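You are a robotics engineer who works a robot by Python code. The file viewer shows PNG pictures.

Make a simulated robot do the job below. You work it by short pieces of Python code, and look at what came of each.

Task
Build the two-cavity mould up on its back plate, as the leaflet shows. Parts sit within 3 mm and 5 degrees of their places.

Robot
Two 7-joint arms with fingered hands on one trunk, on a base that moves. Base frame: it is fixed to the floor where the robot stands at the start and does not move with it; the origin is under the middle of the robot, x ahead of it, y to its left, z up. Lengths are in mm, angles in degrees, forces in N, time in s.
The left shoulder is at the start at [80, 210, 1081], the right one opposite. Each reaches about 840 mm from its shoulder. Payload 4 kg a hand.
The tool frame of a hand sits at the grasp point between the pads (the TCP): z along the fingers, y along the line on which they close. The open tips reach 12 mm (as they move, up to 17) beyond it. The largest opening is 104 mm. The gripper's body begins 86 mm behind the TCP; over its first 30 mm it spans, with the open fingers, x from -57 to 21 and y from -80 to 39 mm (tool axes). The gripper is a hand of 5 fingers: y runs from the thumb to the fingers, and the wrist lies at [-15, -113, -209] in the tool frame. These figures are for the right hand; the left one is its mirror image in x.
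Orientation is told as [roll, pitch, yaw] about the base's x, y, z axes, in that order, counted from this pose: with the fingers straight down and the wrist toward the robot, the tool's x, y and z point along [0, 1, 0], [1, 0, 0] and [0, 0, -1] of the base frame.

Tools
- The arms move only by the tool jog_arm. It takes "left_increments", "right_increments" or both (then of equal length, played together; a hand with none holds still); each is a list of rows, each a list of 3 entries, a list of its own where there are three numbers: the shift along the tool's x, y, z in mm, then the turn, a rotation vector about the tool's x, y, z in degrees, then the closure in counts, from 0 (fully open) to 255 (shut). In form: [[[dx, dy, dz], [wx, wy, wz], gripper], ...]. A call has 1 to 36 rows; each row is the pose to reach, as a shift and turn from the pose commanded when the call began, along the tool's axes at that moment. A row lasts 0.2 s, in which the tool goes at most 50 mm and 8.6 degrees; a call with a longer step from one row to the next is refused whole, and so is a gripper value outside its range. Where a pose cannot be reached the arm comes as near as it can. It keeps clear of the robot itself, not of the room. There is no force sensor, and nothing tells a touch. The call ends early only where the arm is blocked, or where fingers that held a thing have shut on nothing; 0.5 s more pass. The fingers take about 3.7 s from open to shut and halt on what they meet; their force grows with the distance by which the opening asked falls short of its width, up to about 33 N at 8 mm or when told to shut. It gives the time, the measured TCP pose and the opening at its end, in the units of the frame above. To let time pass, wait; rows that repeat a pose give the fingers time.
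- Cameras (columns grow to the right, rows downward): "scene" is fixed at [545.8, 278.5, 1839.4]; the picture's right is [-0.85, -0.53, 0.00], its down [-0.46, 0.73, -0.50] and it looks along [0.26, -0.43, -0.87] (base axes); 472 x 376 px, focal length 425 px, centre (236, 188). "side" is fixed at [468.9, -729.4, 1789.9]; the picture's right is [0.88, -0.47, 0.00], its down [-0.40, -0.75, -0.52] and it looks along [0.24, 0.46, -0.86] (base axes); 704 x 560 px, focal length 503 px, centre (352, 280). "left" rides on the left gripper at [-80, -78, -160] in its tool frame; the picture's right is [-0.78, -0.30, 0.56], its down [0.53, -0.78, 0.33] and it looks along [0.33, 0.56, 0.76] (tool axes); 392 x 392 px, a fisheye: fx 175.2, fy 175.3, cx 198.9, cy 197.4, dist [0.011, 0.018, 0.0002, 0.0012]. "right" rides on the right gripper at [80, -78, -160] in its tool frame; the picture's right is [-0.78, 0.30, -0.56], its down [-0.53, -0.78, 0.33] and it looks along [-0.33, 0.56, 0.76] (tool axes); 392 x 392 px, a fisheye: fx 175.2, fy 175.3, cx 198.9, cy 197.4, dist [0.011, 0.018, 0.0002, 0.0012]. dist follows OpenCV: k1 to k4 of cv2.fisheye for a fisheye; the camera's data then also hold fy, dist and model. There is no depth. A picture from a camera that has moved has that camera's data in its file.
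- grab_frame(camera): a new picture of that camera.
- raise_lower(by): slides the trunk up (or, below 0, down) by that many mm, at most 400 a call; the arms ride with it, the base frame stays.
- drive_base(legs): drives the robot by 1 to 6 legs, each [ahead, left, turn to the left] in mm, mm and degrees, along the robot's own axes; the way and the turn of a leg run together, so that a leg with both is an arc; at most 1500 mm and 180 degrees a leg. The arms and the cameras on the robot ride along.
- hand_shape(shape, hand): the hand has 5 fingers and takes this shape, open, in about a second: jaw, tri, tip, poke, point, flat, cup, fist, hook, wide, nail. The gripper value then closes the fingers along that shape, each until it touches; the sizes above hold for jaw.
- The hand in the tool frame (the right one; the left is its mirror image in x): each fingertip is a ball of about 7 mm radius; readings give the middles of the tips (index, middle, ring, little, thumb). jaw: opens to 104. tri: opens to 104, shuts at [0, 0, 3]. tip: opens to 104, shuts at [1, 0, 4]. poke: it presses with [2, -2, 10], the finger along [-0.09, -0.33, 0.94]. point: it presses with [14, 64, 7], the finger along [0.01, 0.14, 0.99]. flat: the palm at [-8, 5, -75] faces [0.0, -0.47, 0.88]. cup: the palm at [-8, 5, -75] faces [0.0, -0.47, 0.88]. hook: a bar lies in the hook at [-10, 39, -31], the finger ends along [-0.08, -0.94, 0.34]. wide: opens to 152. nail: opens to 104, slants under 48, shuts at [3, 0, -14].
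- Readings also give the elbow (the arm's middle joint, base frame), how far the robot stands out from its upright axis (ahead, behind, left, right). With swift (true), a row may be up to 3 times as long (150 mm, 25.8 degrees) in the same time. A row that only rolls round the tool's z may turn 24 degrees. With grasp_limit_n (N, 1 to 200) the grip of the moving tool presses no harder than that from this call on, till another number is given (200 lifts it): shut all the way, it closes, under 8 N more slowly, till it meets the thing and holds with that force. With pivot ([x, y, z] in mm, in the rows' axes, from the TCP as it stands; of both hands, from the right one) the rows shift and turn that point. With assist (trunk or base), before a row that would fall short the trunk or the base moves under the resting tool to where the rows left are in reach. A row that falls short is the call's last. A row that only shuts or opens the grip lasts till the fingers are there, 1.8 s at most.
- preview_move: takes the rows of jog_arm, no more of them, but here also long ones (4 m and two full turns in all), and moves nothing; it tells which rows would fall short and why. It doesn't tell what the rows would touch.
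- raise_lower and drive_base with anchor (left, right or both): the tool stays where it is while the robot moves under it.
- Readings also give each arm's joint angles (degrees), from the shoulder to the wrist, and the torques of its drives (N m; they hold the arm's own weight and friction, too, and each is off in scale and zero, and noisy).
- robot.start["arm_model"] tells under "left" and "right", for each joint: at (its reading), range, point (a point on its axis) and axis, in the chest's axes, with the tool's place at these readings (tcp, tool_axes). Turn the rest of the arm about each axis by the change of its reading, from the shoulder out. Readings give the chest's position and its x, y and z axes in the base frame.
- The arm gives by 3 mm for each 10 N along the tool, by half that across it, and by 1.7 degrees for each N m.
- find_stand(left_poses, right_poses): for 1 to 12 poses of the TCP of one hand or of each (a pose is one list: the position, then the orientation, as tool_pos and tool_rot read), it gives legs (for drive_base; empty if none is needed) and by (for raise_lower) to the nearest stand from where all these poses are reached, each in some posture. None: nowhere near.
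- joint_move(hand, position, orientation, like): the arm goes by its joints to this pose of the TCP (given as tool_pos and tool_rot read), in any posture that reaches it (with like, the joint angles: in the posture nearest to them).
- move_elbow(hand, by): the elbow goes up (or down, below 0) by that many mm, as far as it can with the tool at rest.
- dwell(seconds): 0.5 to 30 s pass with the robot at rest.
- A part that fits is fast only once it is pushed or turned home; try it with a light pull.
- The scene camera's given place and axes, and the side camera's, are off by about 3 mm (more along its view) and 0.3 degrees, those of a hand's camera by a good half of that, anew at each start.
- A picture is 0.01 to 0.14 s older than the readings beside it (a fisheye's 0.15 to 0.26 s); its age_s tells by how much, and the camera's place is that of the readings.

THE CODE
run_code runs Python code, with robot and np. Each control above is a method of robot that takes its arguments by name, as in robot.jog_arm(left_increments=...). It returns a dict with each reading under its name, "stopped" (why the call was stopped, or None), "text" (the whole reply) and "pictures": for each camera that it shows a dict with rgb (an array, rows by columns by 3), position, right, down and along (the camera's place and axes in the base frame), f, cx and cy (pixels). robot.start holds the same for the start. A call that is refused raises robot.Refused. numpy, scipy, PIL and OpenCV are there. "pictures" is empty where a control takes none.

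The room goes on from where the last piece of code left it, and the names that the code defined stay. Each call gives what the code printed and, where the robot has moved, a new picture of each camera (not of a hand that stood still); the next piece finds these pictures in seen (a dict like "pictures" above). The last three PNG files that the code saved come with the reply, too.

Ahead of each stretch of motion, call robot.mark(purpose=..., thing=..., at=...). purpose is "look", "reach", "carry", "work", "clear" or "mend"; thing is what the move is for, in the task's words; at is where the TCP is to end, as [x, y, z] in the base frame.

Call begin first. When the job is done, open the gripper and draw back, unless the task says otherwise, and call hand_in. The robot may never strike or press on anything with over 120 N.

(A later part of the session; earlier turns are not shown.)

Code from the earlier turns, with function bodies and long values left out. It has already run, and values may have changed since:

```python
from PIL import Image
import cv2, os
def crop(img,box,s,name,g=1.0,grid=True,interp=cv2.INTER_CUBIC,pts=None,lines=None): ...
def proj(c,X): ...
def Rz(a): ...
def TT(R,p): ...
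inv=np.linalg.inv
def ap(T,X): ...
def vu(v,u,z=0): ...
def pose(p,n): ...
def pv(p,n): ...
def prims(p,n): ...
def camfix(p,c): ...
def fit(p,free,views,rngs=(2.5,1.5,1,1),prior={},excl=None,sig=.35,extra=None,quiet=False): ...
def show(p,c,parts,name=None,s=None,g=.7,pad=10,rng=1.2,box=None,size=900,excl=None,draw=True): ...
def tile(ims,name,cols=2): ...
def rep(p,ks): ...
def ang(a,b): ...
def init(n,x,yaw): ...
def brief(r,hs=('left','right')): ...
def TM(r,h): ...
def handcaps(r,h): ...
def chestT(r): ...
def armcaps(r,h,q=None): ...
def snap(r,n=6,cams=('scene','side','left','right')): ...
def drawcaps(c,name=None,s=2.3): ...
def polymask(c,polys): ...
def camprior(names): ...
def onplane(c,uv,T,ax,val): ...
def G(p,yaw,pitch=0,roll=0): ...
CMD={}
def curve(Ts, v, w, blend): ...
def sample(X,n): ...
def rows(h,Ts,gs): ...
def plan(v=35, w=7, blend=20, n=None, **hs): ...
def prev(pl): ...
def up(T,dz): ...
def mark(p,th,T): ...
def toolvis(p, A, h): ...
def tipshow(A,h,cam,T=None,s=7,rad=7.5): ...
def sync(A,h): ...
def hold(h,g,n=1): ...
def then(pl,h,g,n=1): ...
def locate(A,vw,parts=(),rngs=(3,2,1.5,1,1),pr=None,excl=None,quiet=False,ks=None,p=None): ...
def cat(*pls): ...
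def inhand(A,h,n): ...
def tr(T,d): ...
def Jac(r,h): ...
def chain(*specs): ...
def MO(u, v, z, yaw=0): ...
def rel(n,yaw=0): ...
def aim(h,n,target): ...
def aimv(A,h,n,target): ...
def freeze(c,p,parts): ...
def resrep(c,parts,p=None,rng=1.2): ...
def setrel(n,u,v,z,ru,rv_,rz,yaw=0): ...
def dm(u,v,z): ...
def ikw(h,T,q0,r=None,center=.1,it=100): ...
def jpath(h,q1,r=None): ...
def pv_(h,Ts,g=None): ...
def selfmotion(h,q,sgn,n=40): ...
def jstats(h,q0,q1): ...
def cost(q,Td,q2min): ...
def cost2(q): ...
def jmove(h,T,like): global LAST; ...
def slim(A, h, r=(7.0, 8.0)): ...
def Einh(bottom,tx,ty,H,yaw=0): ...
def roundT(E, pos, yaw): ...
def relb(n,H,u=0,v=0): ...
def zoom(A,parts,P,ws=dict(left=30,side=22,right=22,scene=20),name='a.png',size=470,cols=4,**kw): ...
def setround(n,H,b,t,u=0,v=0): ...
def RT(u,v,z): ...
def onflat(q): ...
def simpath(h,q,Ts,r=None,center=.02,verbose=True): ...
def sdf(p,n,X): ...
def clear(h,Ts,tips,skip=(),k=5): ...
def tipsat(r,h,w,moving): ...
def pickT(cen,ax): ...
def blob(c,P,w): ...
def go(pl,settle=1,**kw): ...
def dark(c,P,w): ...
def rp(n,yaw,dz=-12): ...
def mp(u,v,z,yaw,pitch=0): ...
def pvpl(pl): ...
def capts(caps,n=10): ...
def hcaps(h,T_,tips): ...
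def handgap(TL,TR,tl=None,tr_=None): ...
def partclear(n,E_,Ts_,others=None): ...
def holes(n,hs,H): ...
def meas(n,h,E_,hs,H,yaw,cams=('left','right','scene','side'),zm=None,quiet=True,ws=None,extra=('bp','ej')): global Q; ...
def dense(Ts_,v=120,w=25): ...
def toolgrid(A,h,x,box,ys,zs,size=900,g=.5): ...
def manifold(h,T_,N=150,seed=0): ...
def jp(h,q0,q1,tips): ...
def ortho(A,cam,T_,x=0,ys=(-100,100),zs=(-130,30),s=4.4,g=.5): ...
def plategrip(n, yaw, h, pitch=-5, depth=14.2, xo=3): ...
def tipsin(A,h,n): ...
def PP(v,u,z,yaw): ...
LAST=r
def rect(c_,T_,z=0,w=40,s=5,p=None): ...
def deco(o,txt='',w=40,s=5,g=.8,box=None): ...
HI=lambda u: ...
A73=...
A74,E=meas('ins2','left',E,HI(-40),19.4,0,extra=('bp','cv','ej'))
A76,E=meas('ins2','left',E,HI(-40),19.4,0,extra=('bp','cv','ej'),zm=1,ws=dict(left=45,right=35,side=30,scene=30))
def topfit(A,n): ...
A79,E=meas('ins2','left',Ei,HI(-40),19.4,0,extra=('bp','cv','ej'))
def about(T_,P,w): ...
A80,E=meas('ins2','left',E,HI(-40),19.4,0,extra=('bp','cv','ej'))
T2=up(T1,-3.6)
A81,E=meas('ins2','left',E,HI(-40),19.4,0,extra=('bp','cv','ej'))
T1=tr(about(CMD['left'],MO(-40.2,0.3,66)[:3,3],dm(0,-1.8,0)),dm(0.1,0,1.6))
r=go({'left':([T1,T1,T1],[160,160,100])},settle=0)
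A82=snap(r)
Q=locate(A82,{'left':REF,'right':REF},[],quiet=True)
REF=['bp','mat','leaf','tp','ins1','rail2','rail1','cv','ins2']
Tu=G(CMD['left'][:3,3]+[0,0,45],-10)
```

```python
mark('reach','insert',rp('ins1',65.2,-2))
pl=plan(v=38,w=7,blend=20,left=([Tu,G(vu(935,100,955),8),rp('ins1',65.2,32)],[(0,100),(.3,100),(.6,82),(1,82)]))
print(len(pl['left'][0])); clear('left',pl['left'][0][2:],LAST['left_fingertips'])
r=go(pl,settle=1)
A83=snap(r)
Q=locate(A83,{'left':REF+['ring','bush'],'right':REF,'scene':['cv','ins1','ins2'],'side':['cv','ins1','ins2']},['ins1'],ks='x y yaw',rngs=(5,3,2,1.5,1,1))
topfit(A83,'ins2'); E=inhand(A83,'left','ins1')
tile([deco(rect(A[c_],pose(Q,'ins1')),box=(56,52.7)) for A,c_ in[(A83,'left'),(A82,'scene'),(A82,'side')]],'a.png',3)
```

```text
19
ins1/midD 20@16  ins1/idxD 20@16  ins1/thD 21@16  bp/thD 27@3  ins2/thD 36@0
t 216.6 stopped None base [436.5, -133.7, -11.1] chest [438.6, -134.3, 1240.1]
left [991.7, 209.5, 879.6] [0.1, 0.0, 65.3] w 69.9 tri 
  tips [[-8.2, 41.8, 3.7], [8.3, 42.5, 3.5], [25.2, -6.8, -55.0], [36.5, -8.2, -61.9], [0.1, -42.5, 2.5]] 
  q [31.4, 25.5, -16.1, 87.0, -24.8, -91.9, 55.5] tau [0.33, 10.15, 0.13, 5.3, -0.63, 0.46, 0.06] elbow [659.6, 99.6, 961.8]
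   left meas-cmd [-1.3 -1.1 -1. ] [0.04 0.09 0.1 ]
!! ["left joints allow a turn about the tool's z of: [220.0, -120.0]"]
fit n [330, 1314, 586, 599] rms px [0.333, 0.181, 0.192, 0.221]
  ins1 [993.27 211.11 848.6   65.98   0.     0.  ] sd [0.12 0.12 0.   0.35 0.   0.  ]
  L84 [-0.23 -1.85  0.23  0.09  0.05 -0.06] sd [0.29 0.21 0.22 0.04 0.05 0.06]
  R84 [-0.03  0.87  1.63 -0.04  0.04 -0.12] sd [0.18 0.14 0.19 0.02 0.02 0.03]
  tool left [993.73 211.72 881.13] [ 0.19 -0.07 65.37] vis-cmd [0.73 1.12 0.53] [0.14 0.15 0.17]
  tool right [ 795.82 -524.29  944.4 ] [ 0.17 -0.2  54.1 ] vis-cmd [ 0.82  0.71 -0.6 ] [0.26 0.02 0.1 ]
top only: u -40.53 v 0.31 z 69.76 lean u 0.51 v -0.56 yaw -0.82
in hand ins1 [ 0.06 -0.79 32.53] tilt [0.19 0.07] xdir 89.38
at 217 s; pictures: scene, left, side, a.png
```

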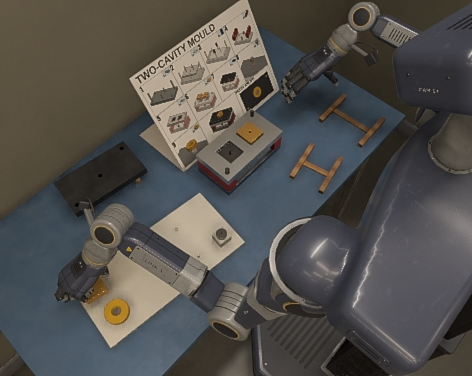

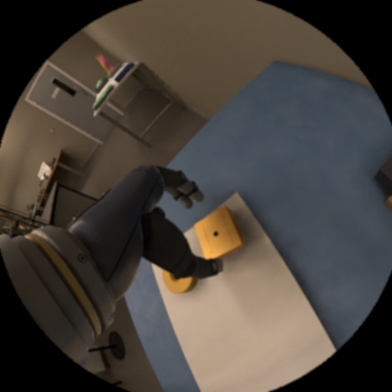

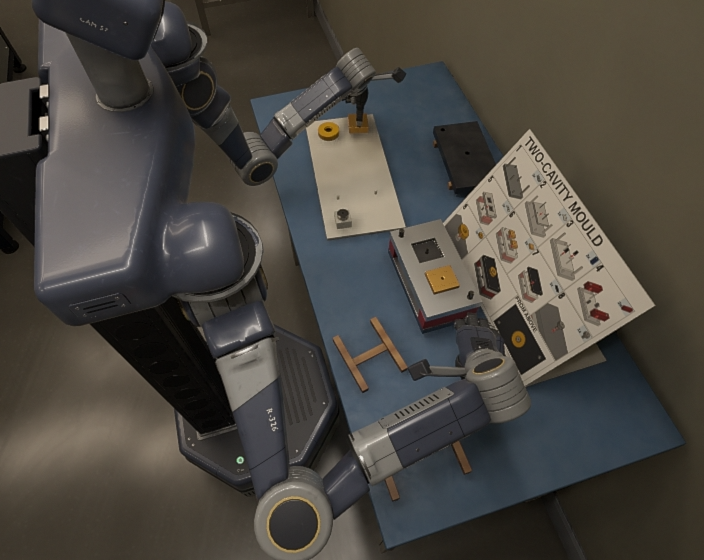

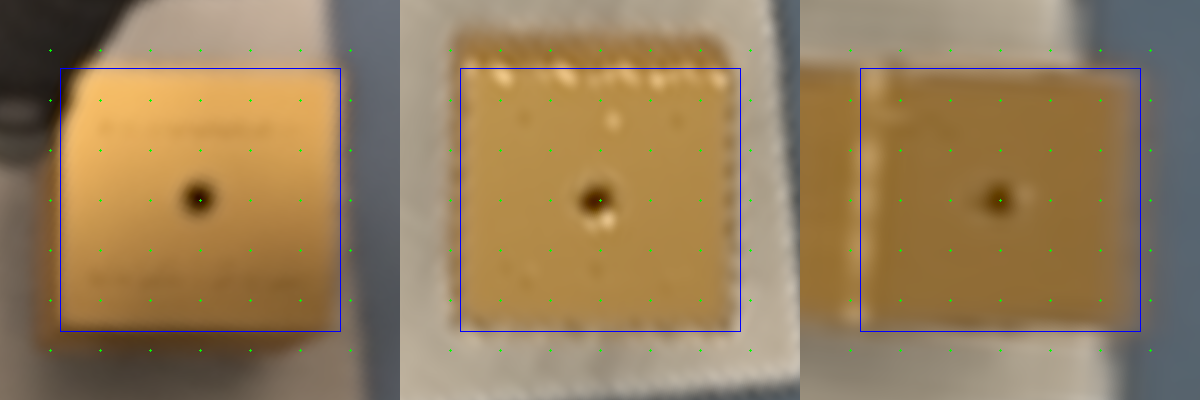

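```python
sync(A83,'left')
Q.update({'ins1.x':993.1,'ins1.y':210.7,'ins1.yaw':155.3,'ins1_L':52.7,'ins1_W':55.5})
Tg=rp('ins1',65.2,-2.8)
r=go(plan(n=6,left=([Tg],[(0,82),(1,100)])),settle=1,grasp_limit_n=14)
A84=snap(r); slim(A84,'left')
Q=locate(A84,{'left':REF+['bush','ring']},[]); E=inhand(A84,'left','ins1'); tipsin(A84,'left','ins1')
```

```text
t 218.2 stopped None base [436.5, -133.7, -11.1] chest [438.6, -134.3, 1240.1]
left [992.5, 207.7, 842.0] [0.2, 0.0, 65.4] w 63.8 tri 
  tips [[-9.6, 38.3, 4.1], [8.8, 39.5, 4.2], [25.2, -6.8, -55.0], [36.5, -8.2, -61.9], [-0.4, -39.3, 3.6]] 
  q [31.1, 23.0, -16.1, 82.7, -25.7, -86.0, 58.7] tau [0.51, 10.06, 0.17, 5.71, -0.61, 0.52, 0.07] elbow [646.9, 99.8, 955.8]
   left meas-cmd [-0.6 -3.  -3.8] [0.08 0.18 0.2 ]
!! ["left joints allow a turn about the tool's z of: [190.0, -120.0]"]
fit n [307] rms px [0.345]
  L85 [ 0.88 -1.82 -0.17  0.13  0.04 -0.07] sd [0.24 0.18 0.19 0.03 0.05 0.06]
  tool left [995.11 209.26 843.71] [ 0.33 -0.01 65.29] vis-cmd [ 2.01 -1.44 -2.09] [0.15 0.29 0.09]
in hand ins1 [ 2.46  0.47 -4.87] tilt [0.33 0.01] xdir -0.01
tips in ins1 [[-12.0, -37.8, -9.0], [6.4, -39.0, -9.0], [22.5, 7.3, 50.3], [33.7, 8.7, 57.2], [-2.8, 39.8, -8.5]]
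at 218 s; pictures: scene, left, side
```

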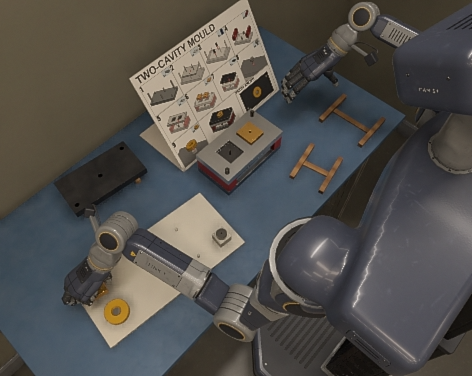

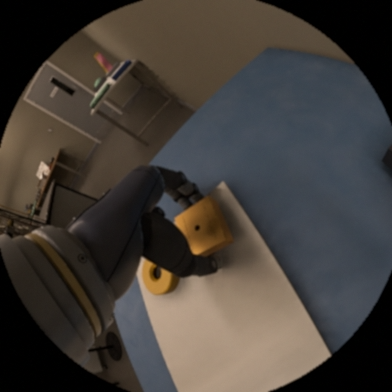

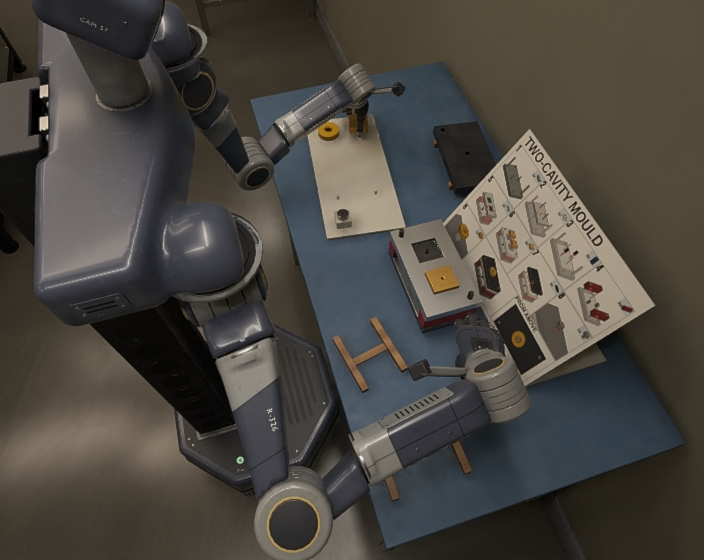

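```python
T1=CMD['left']@TT(np.eye(3),[2.0,.3,-2.9])
r=go({'left':([T1,T1,T1,T1],[103,103,103,160])},settle=0,grasp_limit_n=14)
r=go(hold('left',160,1),settle=0) if r['left_grip_width']>55 else r
A85=snap(r); slim(A85,'left')
REF=['bp','mat','leaf','tp','ins2','rail2','rail1','cv']
Q=locate(A85,{'left':REF+['bush','ring','ins1'],'side':['ins1'],'scene':['ins1']},['ins1'],ks='x y yaw'); E=inhand(A85,'left','ins1'); tipsin(A85,'left','ins1')
tile([deco(rect(A[c_],pose(Q,'ins1')),box=(52.7,56)) for A,c_ in[(A84,'left'),(A85,'left'),(A85,'side')]],'a.png',3)
```

```text
t 219.9 stopped None base [436.5, -133.7, -11.1] chest [438.8, -134.2, 1240.1]
left [992.0, 209.5, 845.6] [0.2, 0.0, 65.4] w 49.2 tri 
  tips [[-7.6, 31.7, 3.4], [8.5, 32.1, 4.1], [25.2, -7.1, -59.7], [36.6, -6.8, -66.0], [0.0, -33.0, 2.8]] 
  q [31.3, 22.9, -16.0, 83.5, -25.7, -86.4, 58.1] tau [0.72, 10.87, 0.43, 5.59, -0.61, 0.39, 0.03] elbow [646.0, 95.6, 958.3]
   left meas-cmd [ 0.59 -2.31 -3.1 ] [0.08 0.18 0.2 ]
!! ["left joints allow a turn about the tool's z of: [200.0, -120.0]"]
fit n [300, 47, 30] rms px [0.278, 0.403, 0.441]
  ins1 [993.11 211.96 848.6  155.41   0.     0.  ] sd [0.12 0.14 0.   0.37 0.   0.  ]
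  L86 [ 0.16 -0.65  0.23  0.12  0.06 -0.11] sd [0.28 0.17 0.18 0.04 0.05 0.06]
  tool left [993.89 210.93 846.65] [ 0.28 -0.08 65.25] vis-cmd [ 2.48 -0.88 -2.05] [0.19 0.22 0.05]
in hand ins1 [ 1.15  0.61 -1.94] tilt [0.28 0.08] xdir -0.16
tips in ins1 [[-8.8, -31.1, -5.3], [7.3, -31.5, -6.0], [23.8, 7.7, 57.9], [35.2, 7.4, 64.2], [-1.0, 33.6, -4.8]]
at 220 s; pictures: scene, left, side, a.png
```

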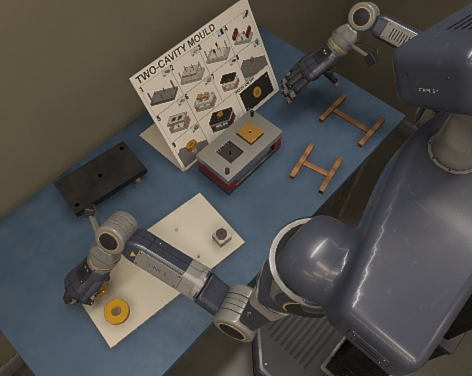

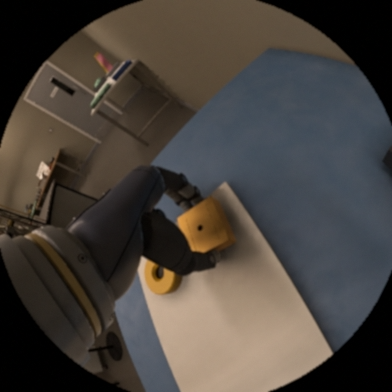

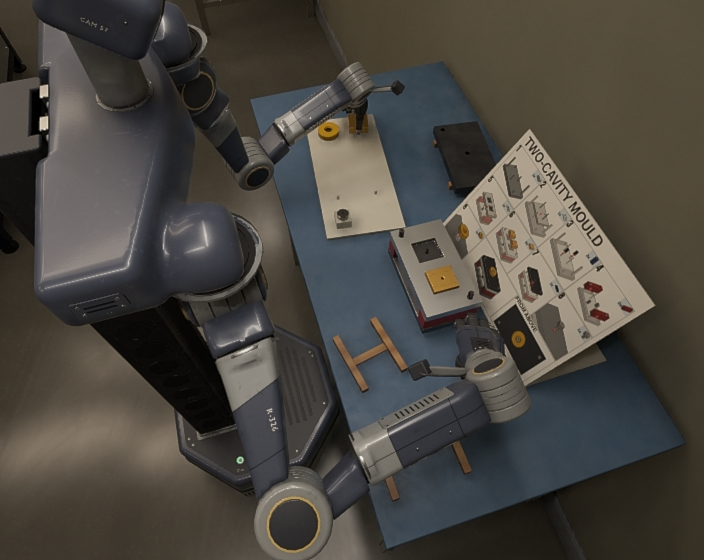

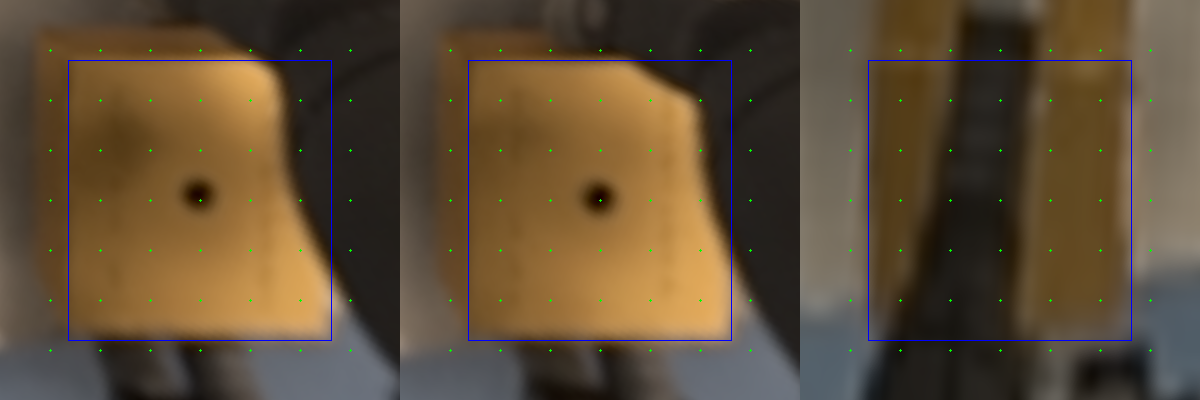

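```python
Ei=E.copy()
Thov=MO(40,0,99,0)@inv(Ei)
mark('carry','insert',MO(40,0,76,0)@inv(Ei))
r=go(plan(n=3,left=([up(CMD['left'],12)],None)),settle=1)
A86=snap(r,cams=('left',)); 
def holepx(A,box=(192,220,208,236)):
    g_=A['left']['avg'][box[1]:box[3],box[0]:box[2]].sum(2); w_=np.maximum(0,np.median(g_)*.75-g_); Y,X=np.mgrid[box[1]:box[3],box[0]:box[2]]; return np.array([(w_*X).sum(),(w_*Y).sum()])/w_.sum()+.5
print(holepx(A85),holepx(A86))
assert np.linalg.norm(holepx(A85)-holepx(A86))<1.2 and r['left_grip_width']>46
v1=up(CMD['left'],50); v2=G(vu(945,110,962),8); v3=tr(Thov,dm(28,0,18))
pl=plan(v=28,w=6,blend=25,left=([v1,v2,v3,Thov],None)); print(len(pl['left'][0]))
partclear('ins1',Ei,pl['left'][0])
r=go(pl,settle=2)
A87,E=meas('ins1','left',Ei,HI(40),19.4,0,zm=1,ws=dict(left=45,right=30,side=30,scene=30),extra=('bp','cv','ej','ins2'),quiet=False)
```

```text
t 220.9 stopped None base [436.5, -133.7, -11.1] chest [438.8, -134.2, 1239.8]
left [990.9, 210.3, 857.4] [0.1, 0.1, 65.4] w 48.8 tri 
  tips [[-7.6, 31.7, 3.4], [9.4, 31.8, 3.8], [25.3, -5.0, -65.2], [37.1, -6.3, -70.6], [0.0, -33.0, 2.8]] 
  q [31.3, 23.5, -15.7, 85.2, -25.5, -88.4, 56.9] tau [0.74, 12.72, 0.33, 7.14, -0.92, 0.69, 0.04] elbow [651.7, 94.1, 958.0]
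   left meas-cmd [-0.51 -1.51 -3.3 ] [-0.05  0.13  0.2 ]
!! ["left joints allow a turn about the tool's z of: [210.0, -120.0]"]
[200.26 227.94] [200.47 228.37]
22
mat 21 | ring 34 | ring 50 | ring 63 | ring 74 | mat 79 | mat 84 | mat 89 | mat 93 | mat 98 | mat 103 | mat 108 | mat 112 | cv 92 | cv 70 | cv 51 | bp 33 | bp 25 | bp 21 | bp 15 | ej 13 | ej 10
t 226.4 stopped None base [436.5, -133.7, -11.1] chest [439.6, -136.8, 1240.0]
left [902.0, -266.3, 934.8] [0.3, 0.3, -11.3] w 47.6 tri 
  tips [[-8.9, 32.7, 3.7], [9.4, 31.8, 3.8], [25.0, -3.6, -65.8], [37.1, -6.3, -70.6], [0.0, -33.0, 2.8]] 
  q [-10.6, 34.6, -39.8, 93.2, -6.1, -95.8, 47.6] tau [0.86, 12.49, 2.01, 6.31, -0.78, 1.0, 0.06] elbow [706.4, 13.3, 985.0]
   left meas-cmd [ 0.85 -1.62 -1.55] [0.09 0.37 0.11]
!! ["left joints allow a turn about the tool's z of: [190.0, -40.0]"]
fit n [802, 1215, 213, 578] rms px [0.227, 0.169, 0.147, 0.25]
  ins1 [ 900.98 -266.43  936.71   78.63    1.29    0.22] sd [0.13 0.1  0.17 0.28 0.4  0.32]
  L88 [ 2.1   0.18 -1.1  -0.05  0.03 -0.22] sd [0.13 0.08 0.05 0.01 0.01 0.02]
  R88 [ 0.18  1.06  1.64 -0.05  0.05 -0.14] sd [0.19 0.15 0.2  0.02 0.02 0.03]
  tool left [ 901.07 -267.83  934.72] [  0.4    0.12 -11.34] vis-cmd [-0.08 -3.16 -1.64] [0.16 0.18 0.07]
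  tool right [ 796.03 -524.97  944.12] [ 0.2  -0.22 54.11] vis-cmd [ 1.03  0.03 -0.88] [0.3  0.04 0.12]
vis-cmd [-0.08 -3.16 -1.64] [0.16 0.18 0.07]
in hand ins1 [ 1.37 -0.37 -1.98] tilt [0.62 1.16] xdir 0.03
ins1 u 37.10 v -0.44 z 97.41 rot about u 1.29 v -0.22 z -0.13
  hole for (40, 0) bottom du -2.97 dv -0.88 z 78.01   top du -2.90 dv -0.44
  hole for (66, -28) bottom du -2.91 dv -0.82 z 78.54   top du -2.83 dv -0.38
  hole for (14, 28) bottom du -3.03 dv -0.94 z 77.48   top du -2.96 dv -0.51
at 226 s; pictures: scene, left, side, a.png
```

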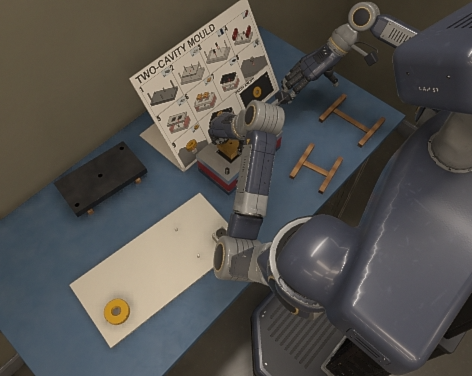

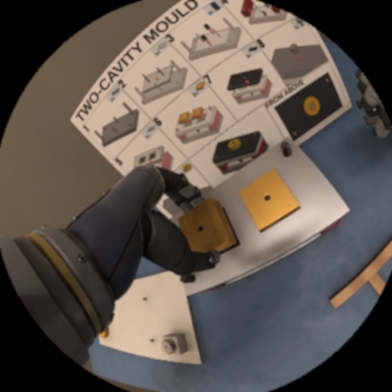

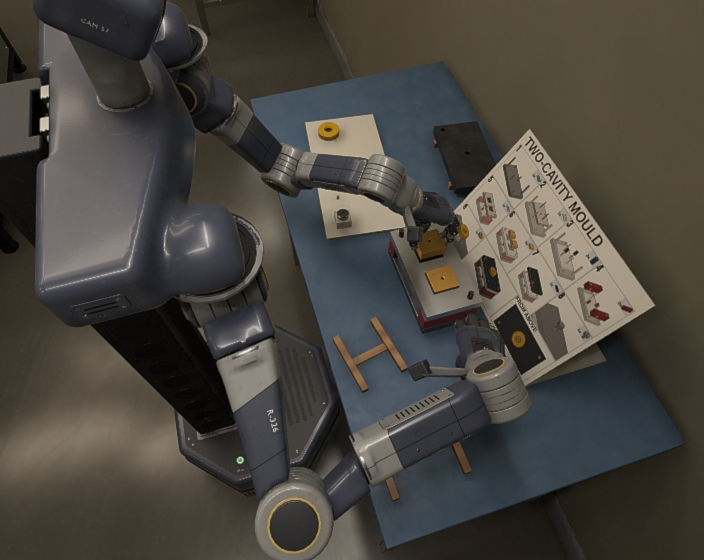

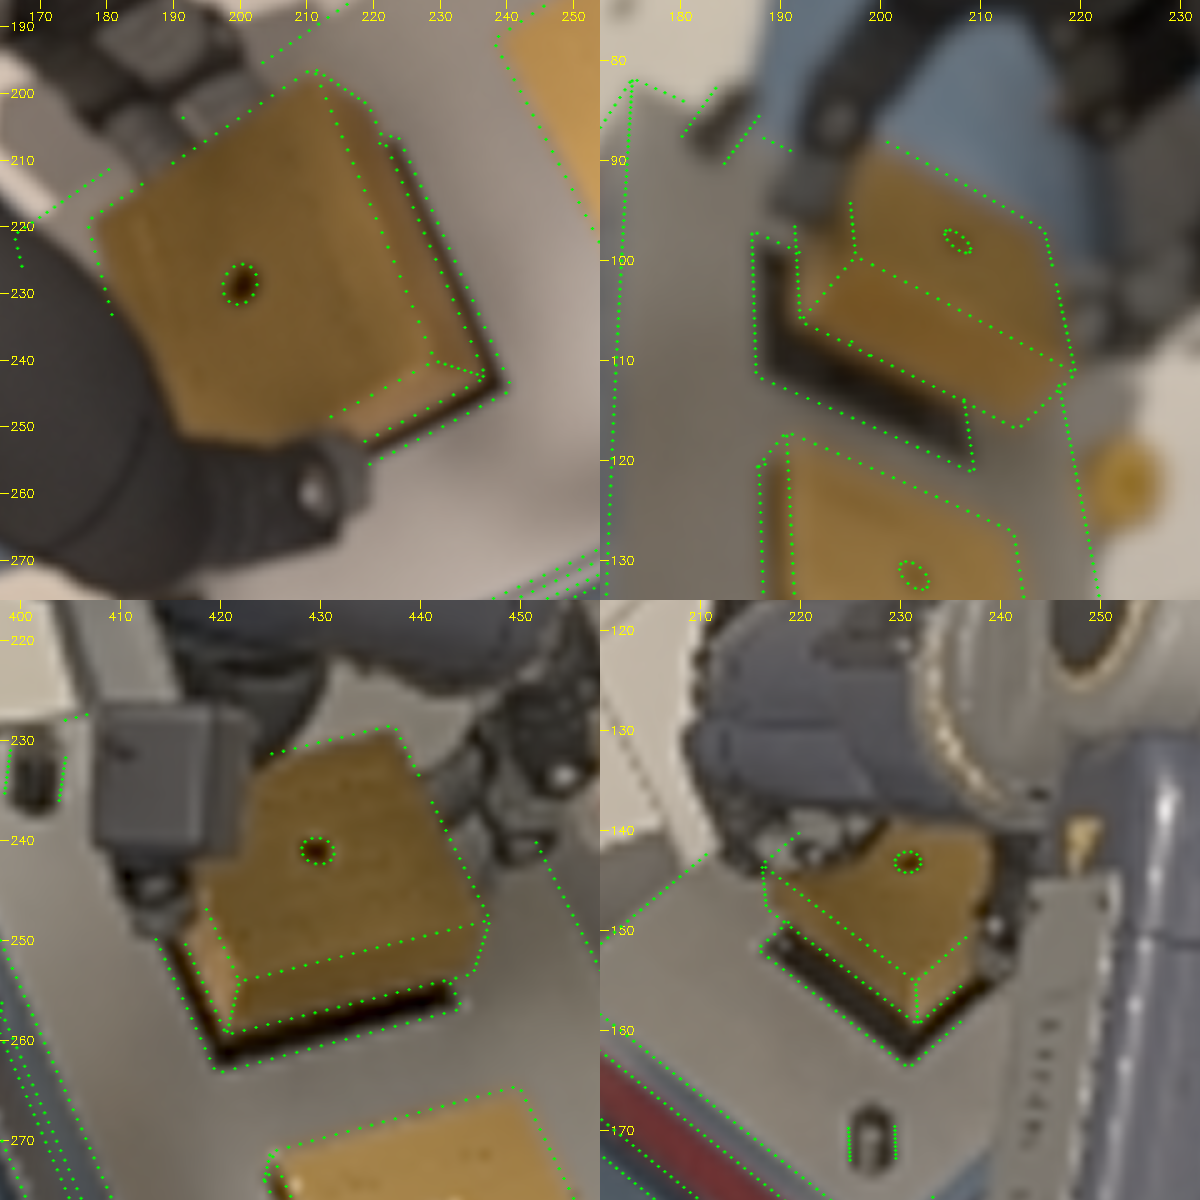

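```python
setrel('ins1',37.1,-.5,97.4,.8,-.2,-.1)
T1=aimv(A87,'left','ins1',MO(39.5,0.2,91.7,0.05))
r=go(plan(n=4,left=([T1],None)),settle=1)
A88,E=meas('ins1','left',E,HI(40),19.4,0,extra=('bp','cv','ej','ins2'))
tile([deco(rect(A88[c_],pose(Q,'ins1'),z_),box=(52.7,56)) for z_ in(0,-19.4) for c_ in('left','side','scene','right')],'a.png',4)
```

```text
t 227.7 stopped None base [436.5, -133.7, -11.1] chest [439.6, -136.9, 1240.0]
left [901.1, -264.4, 927.5] [0.7, -0.7, -11.5] w 47.6 tri 
  tips [[-8.9, 32.7, 3.7], [9.4, 31.8, 3.8], [25.0, -3.6, -65.8], [37.1, -6.3, -70.6], [0.0, -33.0, 2.8]] 
  q [-10.1, 33.1, -40.6, 93.5, -7.7, -94.5, 47.6] tau [0.86, 12.28, 2.01, 6.66, -0.83, 1.02, 0.01] elbow [701.3, 16.2, 981.9]
   left meas-cmd [-1.24 -1.94 -3.15] [ 0.25  0.13 -0.24]
!! ["left joints allow a turn about the tool's z of: [210.0, -140.0]"]
vis-cmd [-0.93 -2.84 -2.42] [ 0.37  0.   -0.09]
in hand ins1 [ 1.32 -0.48 -1.98] tilt [0.5  0.47] xdir -0.1
ins1 u 39.60 v -0.75 z 90.93 rot about u -0.34 v 0.35 z -0.02
  hole for (40, 0) bottom du -0.29 dv -0.64 z 71.53   top du -0.40 dv -0.75
  hole for (66, -28) bottom du -0.28 dv -0.63 z 71.52   top du -0.40 dv -0.74
  hole for (14, 28) bottom du -0.29 dv -0.64 z 71.54   top du -0.41 dv -0.76
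at 228 s; pictures: scene, left, side, a.png
```

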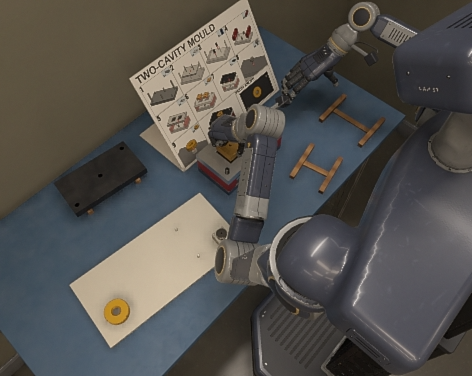

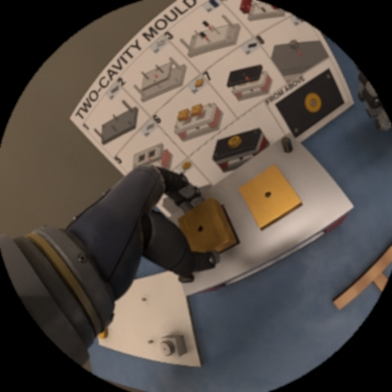

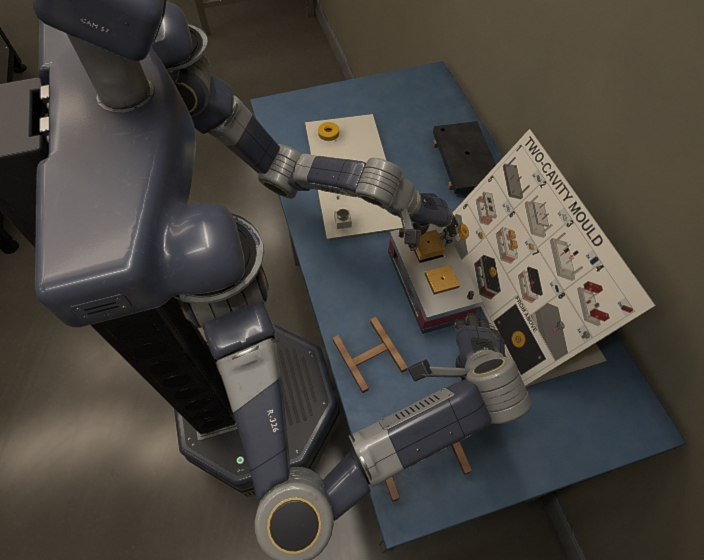

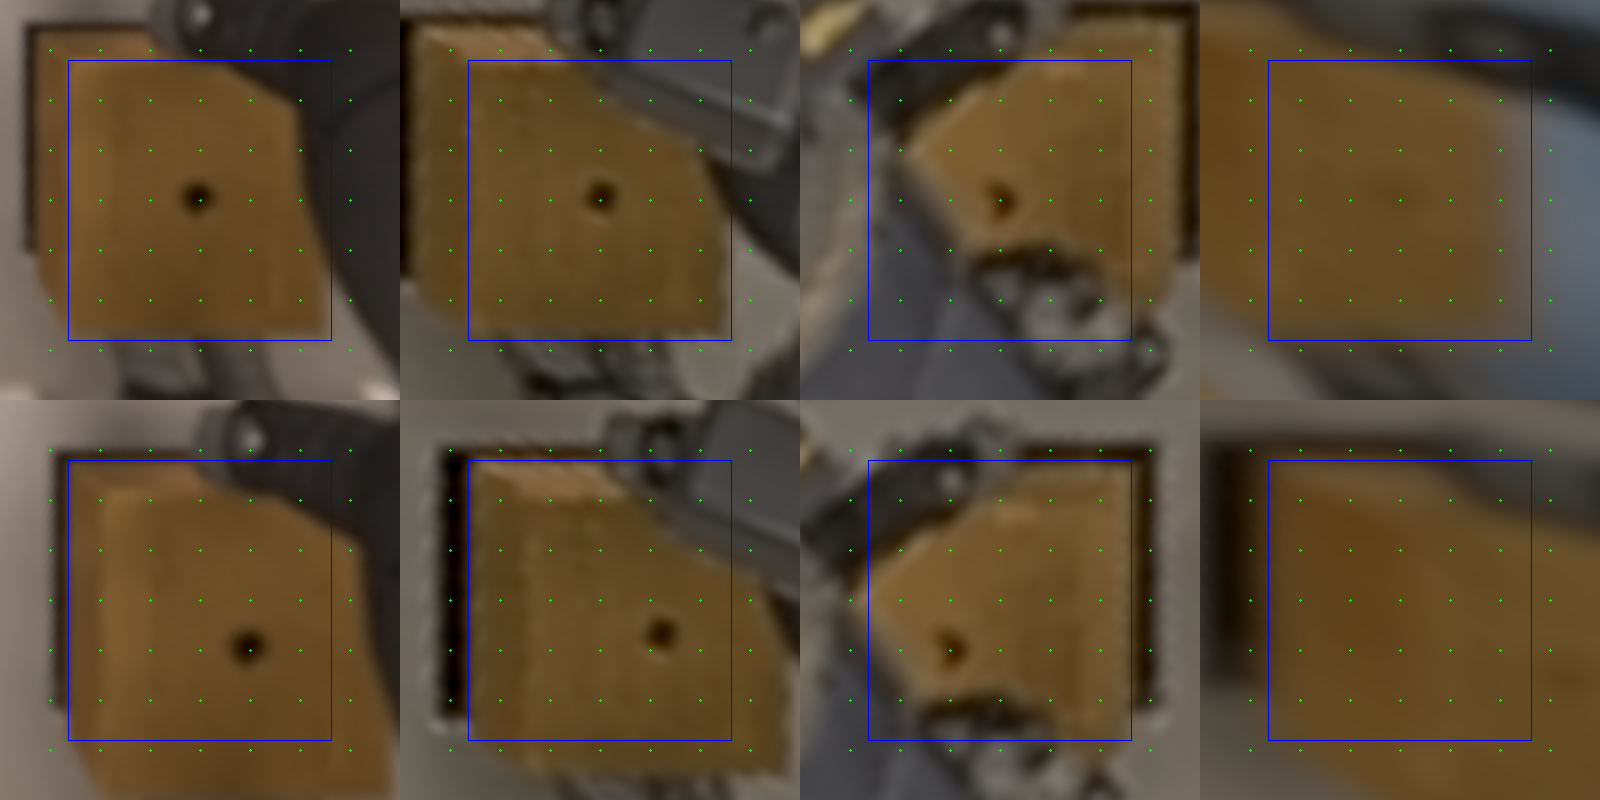

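```python
T1=tr(CMD['left'],dm(.3,1.05,-1));T2=tr(CMD['left'],dm(.3,1.15,-9.6))
r=go(plan(n=6,blend=0,left=([T1,T2],None)),settle=1)
A89,E=meas('ins1','left',E,HI(40),19.4,0,extra=('bp','cv','ej','ins2')); tipsin(A89,'left','cv')
tile([deco(rect(A89[c_],T_,0),box=(53,56)) for T_ in(MO(39.74,.32,(inv(pose(Q,'bp'))@pose(Q,'ins1'))[2,3]),MO(39.74,.32,60)) for c_ in('left','side','scene','right')],'a.png',4)
```

```text
t 229.2 stopped None base [436.5, -133.7, -11.1] chest [439.6, -136.8, 1240.0]
left [904.5, -262.9, 918.8] [0.7, -0.7, -11.4] w 47.6 tri 
  tips [[-8.9, 32.7, 3.7], [9.4, 31.8, 3.8], [25.0, -3.6, -65.8], [37.1, -6.3, -70.6], [0.0, -33.0, 2.8]] 
  q [-9.8, 32.1, -40.7, 92.8, -8.2, -92.9, 47.7] tau [0.91, 12.11, 1.83, 6.51, -0.95, 0.94, 0.09] elbow [695.1, 16.9, 976.3]
   left meas-cmd [ 0.97 -0.51 -2.25] [ 0.25  0.13 -0.14]
!! ["left joints allow a turn about the tool's z of: [210.0, -140.0]"]
vis-cmd [-0.61 -1.41 -1.56] [ 0.39  0.02 -0.06]
in hand ins1 [ 1.4  -1.02 -1.78] tilt [-0.55  0.71] xdir -0.07
ins1 u 41.44 v -0.10 z 81.98 rot about u -0.08 v 1.41 z 0.01
  hole for (40, 0) bottom du 1.92 dv -0.07 z 62.58   top du 1.44 dv -0.10
  hole for (66, -28) bottom du 1.90 dv -0.08 z 63.18   top du 1.43 dv -0.10
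  hole for (14, 28) bottom du 1.93 dv -0.07 z 61.98   top du 1.45 dv -0.09
tips in cv [[-31.4, 33.4, 16.7], [-49.7, 32.5, 16.8], [-64.5, -3.8, 86.1], [-76.5, -6.5, 91.0], [-40.5, -32.3, 16.8]]
at 229 s; pictures: scene, left, side, a.png
```

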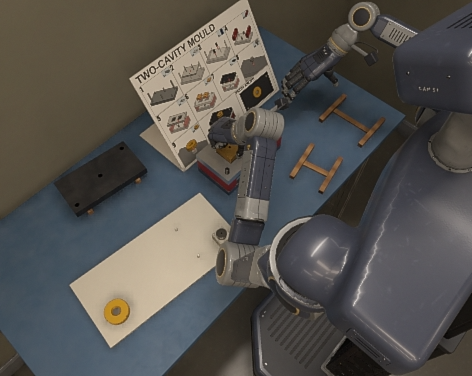

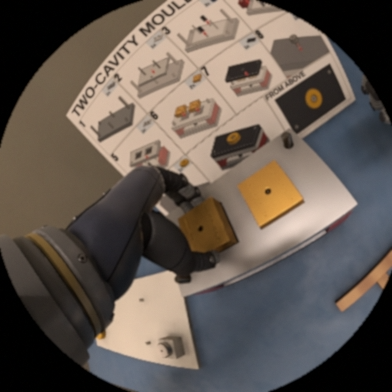

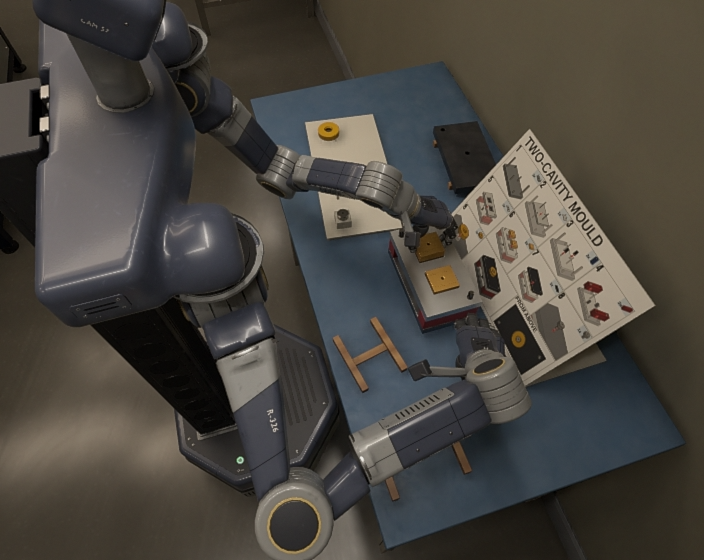

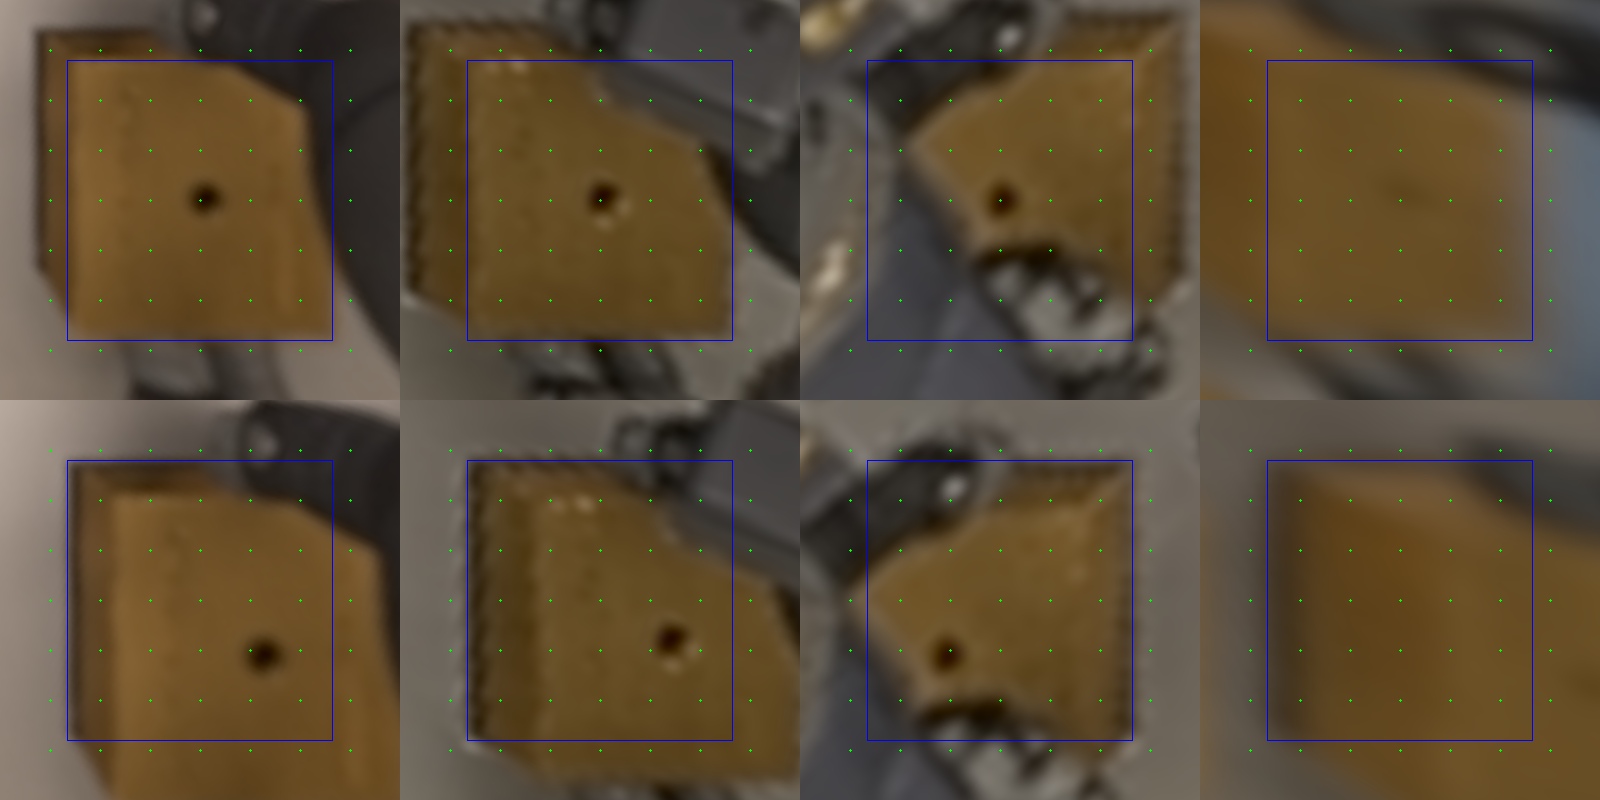

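```python
T1=tr(CMD['left'],dm(-1.0,.35,-.8));T2=tr(CMD['left'],dm(-1.05,.35,-6.2))
r=go(plan(n=6,blend=0,left=([T1,T2],None)),settle=1)
A90,E=meas('ins1','left',E,HI(40),19.4,0,extra=('bp','cv','ej','ins2')); tipsin(A90,'left','cv'); topfit(A90,'ins1')
```

```text
t 230.7 stopped None base [436.5, -133.7, -11.1] chest [439.6, -136.7, 1240.0]
left [902.9, -264.3, 914.7] [0.6, -0.9, -11.3] w 47.6 tri 
  tips [[-8.9, 32.7, 3.7], [9.4, 31.8, 3.8], [25.0, -3.6, -65.8], [37.1, -6.3, -70.6], [0.0, -33.0, 2.8]] 
  q [-9.8, 31.5, -40.9, 92.5, -8.7, -91.9, 48.2] tau [0.58, 12.43, 1.98, 6.62, -0.82, 1.06, 0.08] elbow [693.5, 15.5, 976.1]
   left meas-cmd [-0.76 -0.82 -0.15] [ 0.11 -0.04 -0.04]
!! ["left joints allow a turn about the tool's z of: [210.0, -50.0]"]
vis-cmd [-1.04 -1.53 -0.43] [ 0.1  -0.15  0.01]
in hand ins1 [ 0.75 -1.04 -2.26] tilt [-0.36  1.2 ] xdir 0.76
ins1 u 39.55 v -0.19 z 77.37 rot about u 0.19 v 0.97 z -0.75
  hole for (40, 0) bottom du -0.12 dv -0.25 z 57.97   top du -0.45 dv -0.19
  hole for (66, -28) bottom du 0.24 dv 0.10 z 58.51   top du -0.09 dv 0.16
  hole for (14, 28) bottom du -0.48 dv -0.59 z 57.44   top du -0.81 dv -0.53
tips in cv [[-30.2, 33.3, 11.8], [-48.5, 32.5, 11.8], [-63.5, -4.1, 80.9], [-75.6, -6.9, 85.8], [-39.2, -32.4, 11.6]]
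top only: u 39.48 v -0.19 z 77.39 lean u -0.76 v 0.14 yaw -0.88
at 231 s; pictures: scene, left, side
```

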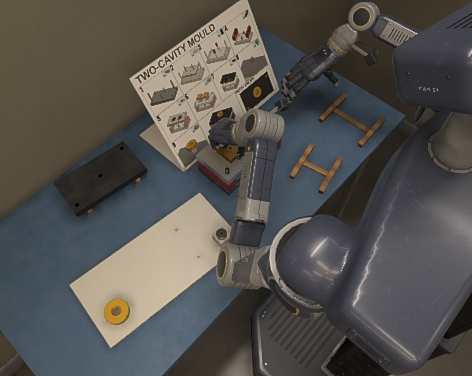

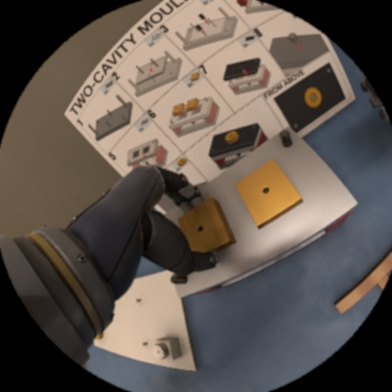

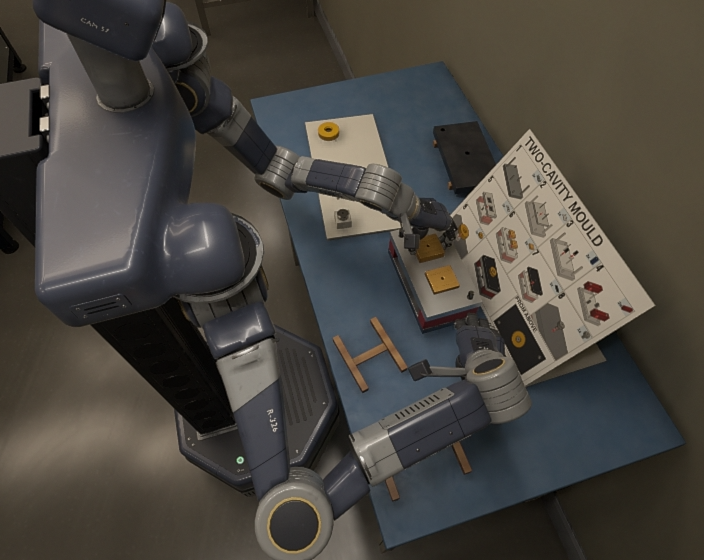

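```python
T1=tr(CMD['left'],dm(.1,.3,-1.3)); T1[:3,:3]=Rz(.4)@T1[:3,:3]
r=go({'left':([T1,T1],[160,160])},settle=0)
mark('clear','insert',up(T1,45))
r=go(hold('left',100,1),settle=0)
A91=snap(r); slim(A91,'left')
Q=locate(A91,{'left':REF,'right':REF},[],quiet=True)
setrel('ins1',39.74,.32,69.8,0,0,0)
topfit(A91,'ins1')
zoom(A91,['ins1','ins2','cv'],pose(Q,'ins1')[:3,3],ws=dict(left=45,right=30,side=30,scene=30),size=450,rng=0,cols=4)
```

```text
t 231.2 stopped None base [436.5, -133.7, -11.1] chest [439.6, -136.8, 1240.0]
left [903.4, -264.9, 913.1] [0.4, -0.8, -10.9] w 47.6 tri 
  tips [[-8.9, 32.7, 3.7], [9.4, 31.8, 3.8], [25.0, -3.6, -65.8], [37.1, -6.3, -70.6], [0.0, -33.0, 2.8]] 
  q [-10.0, 31.6, -40.9, 92.1, -8.9, -92.0, 48.7] tau [0.26, 12.79, 1.97, 6.35, -0.9, 0.93, 0.11] elbow [693.5, 15.5, 976.1]
   left meas-cmd [-0.58 -1.45 -0.45] [-0.07  0.09 -0.04]
!! ["left joints allow a turn about the tool's z of: [210.0, -50.0]"]
t 232.5 stopped None base [436.5, -133.7, -11.1] chest [439.1, -136.7, 1240.1]
left [902.0, -265.9, 913.1] [0.4, -0.8, -10.9] w 65.2 tri 
  tips [[-8.7, 38.0, 2.9], [8.8, 38.4, 3.9], [24.8, -6.6, -58.2], [37.2, -8.3, -65.3], [0.2, -40.2, 2.8]] 
  q [-10.1, 31.5, -40.9, 92.0, -8.9, -92.0, 48.8] tau [0.51, 10.64, 1.33, 5.07, -0.57, 0.59, 0.02] elbow [693.5, 15.5, 976.1]
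   left meas-cmd [-1.98 -2.45 -0.45] [-0.07  0.09 -0.04]
!! ["left joints allow a turn about the tool's z of: [210.0, -50.0]"]
top only: u 39.75 v 0.08 z 69.57 lean u -0.24 v 1.25 yaw -0.33
at 233 s; pictures: scene, left, side, a.png
```

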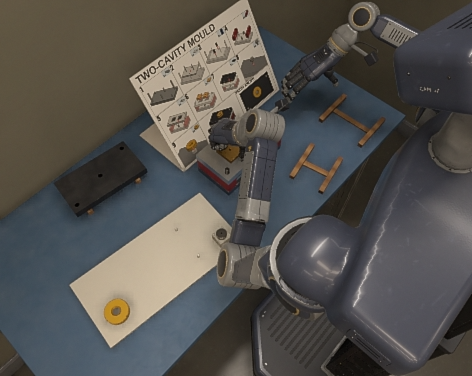

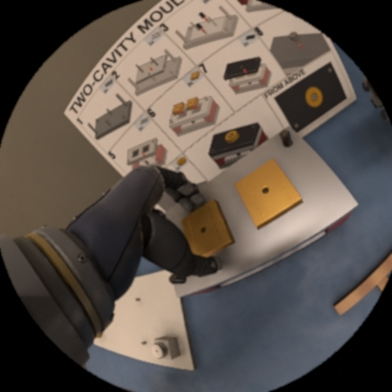

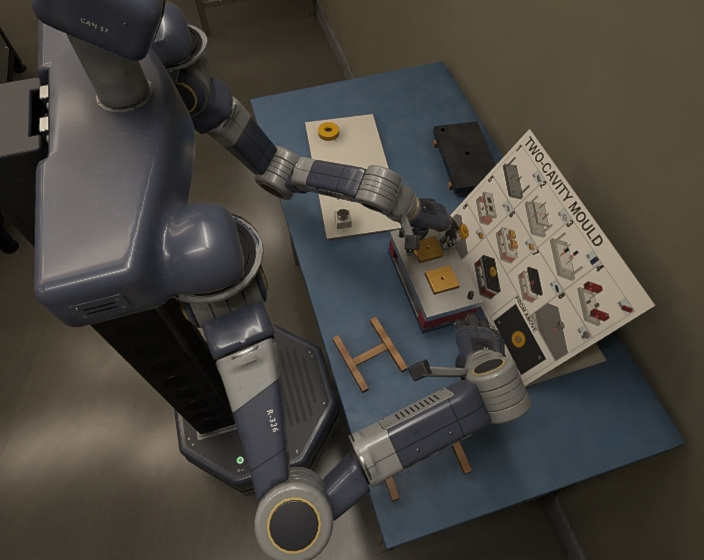

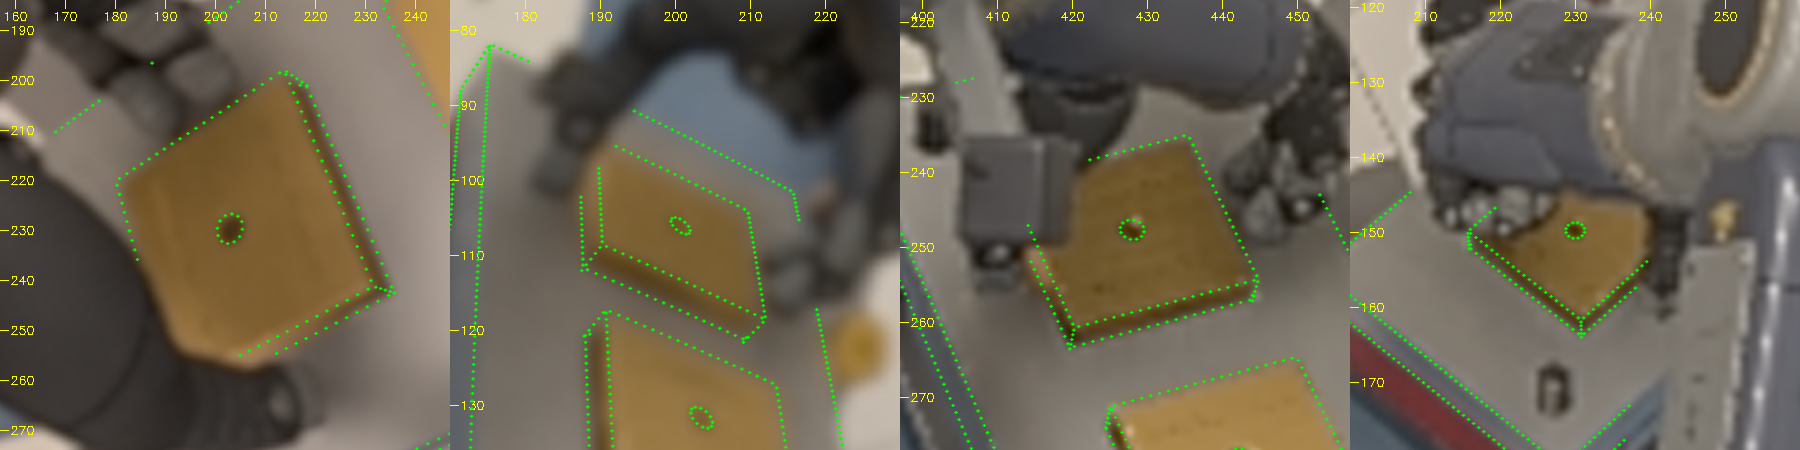

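```python
setrel('ins1',39.75,.25,69.7,0,0,0)
REF=['bp','mat','leaf','tp','ins2','ins1','rail2','rail1','cv']
print(prims(Q,'leaf'),pv(Q,'leaf'))
def rect2(c_,T_,x0,x1,y0,y1,s,z=0):
    cc=camfix(Q,c_); X,Y=np.meshgrid(np.arange(x0,x1,np.sign(x1-x0)/s),np.arange(y0,y1,np.sign(y1-y0)/s))
    U=proj(cc,ap(T_,np.c_[X.ravel(),Y.ravel(),np.full(X.size,z)])).reshape(*X.shape,2).astype(np.float32)
    return cv2.remap(np.float32(c_['avg']),U[...,0]-.5,U[...,1]-.5,cv2.INTER_LANCZOS4)
TLf=pose(Q,'leaf'); sx=-np.sign(TLf[1,0]); sy=np.sign(TLf[2,1])
o=np.mean([rect2(c_,TLf,-215*sx,215*sx,152*sy,-152*sy,4.2) for c_ in (A87['left'],A88['left'],A89['left'],A91['left'],A73['left'],A74['left'],A76['left'],A81['left'])],0)
Image.fromarray(np.clip(o*1.25,0,255).astype(np.uint8)).save('a.png')
```

```text
[('box', 'b', np.float64(420.6327741976615), np.float64(300.8029565098596), -3, 0)] [1038.58 -401.6   954.75   79.11  -59.89   -0.03]
at 233 s; pictures: a.png
```

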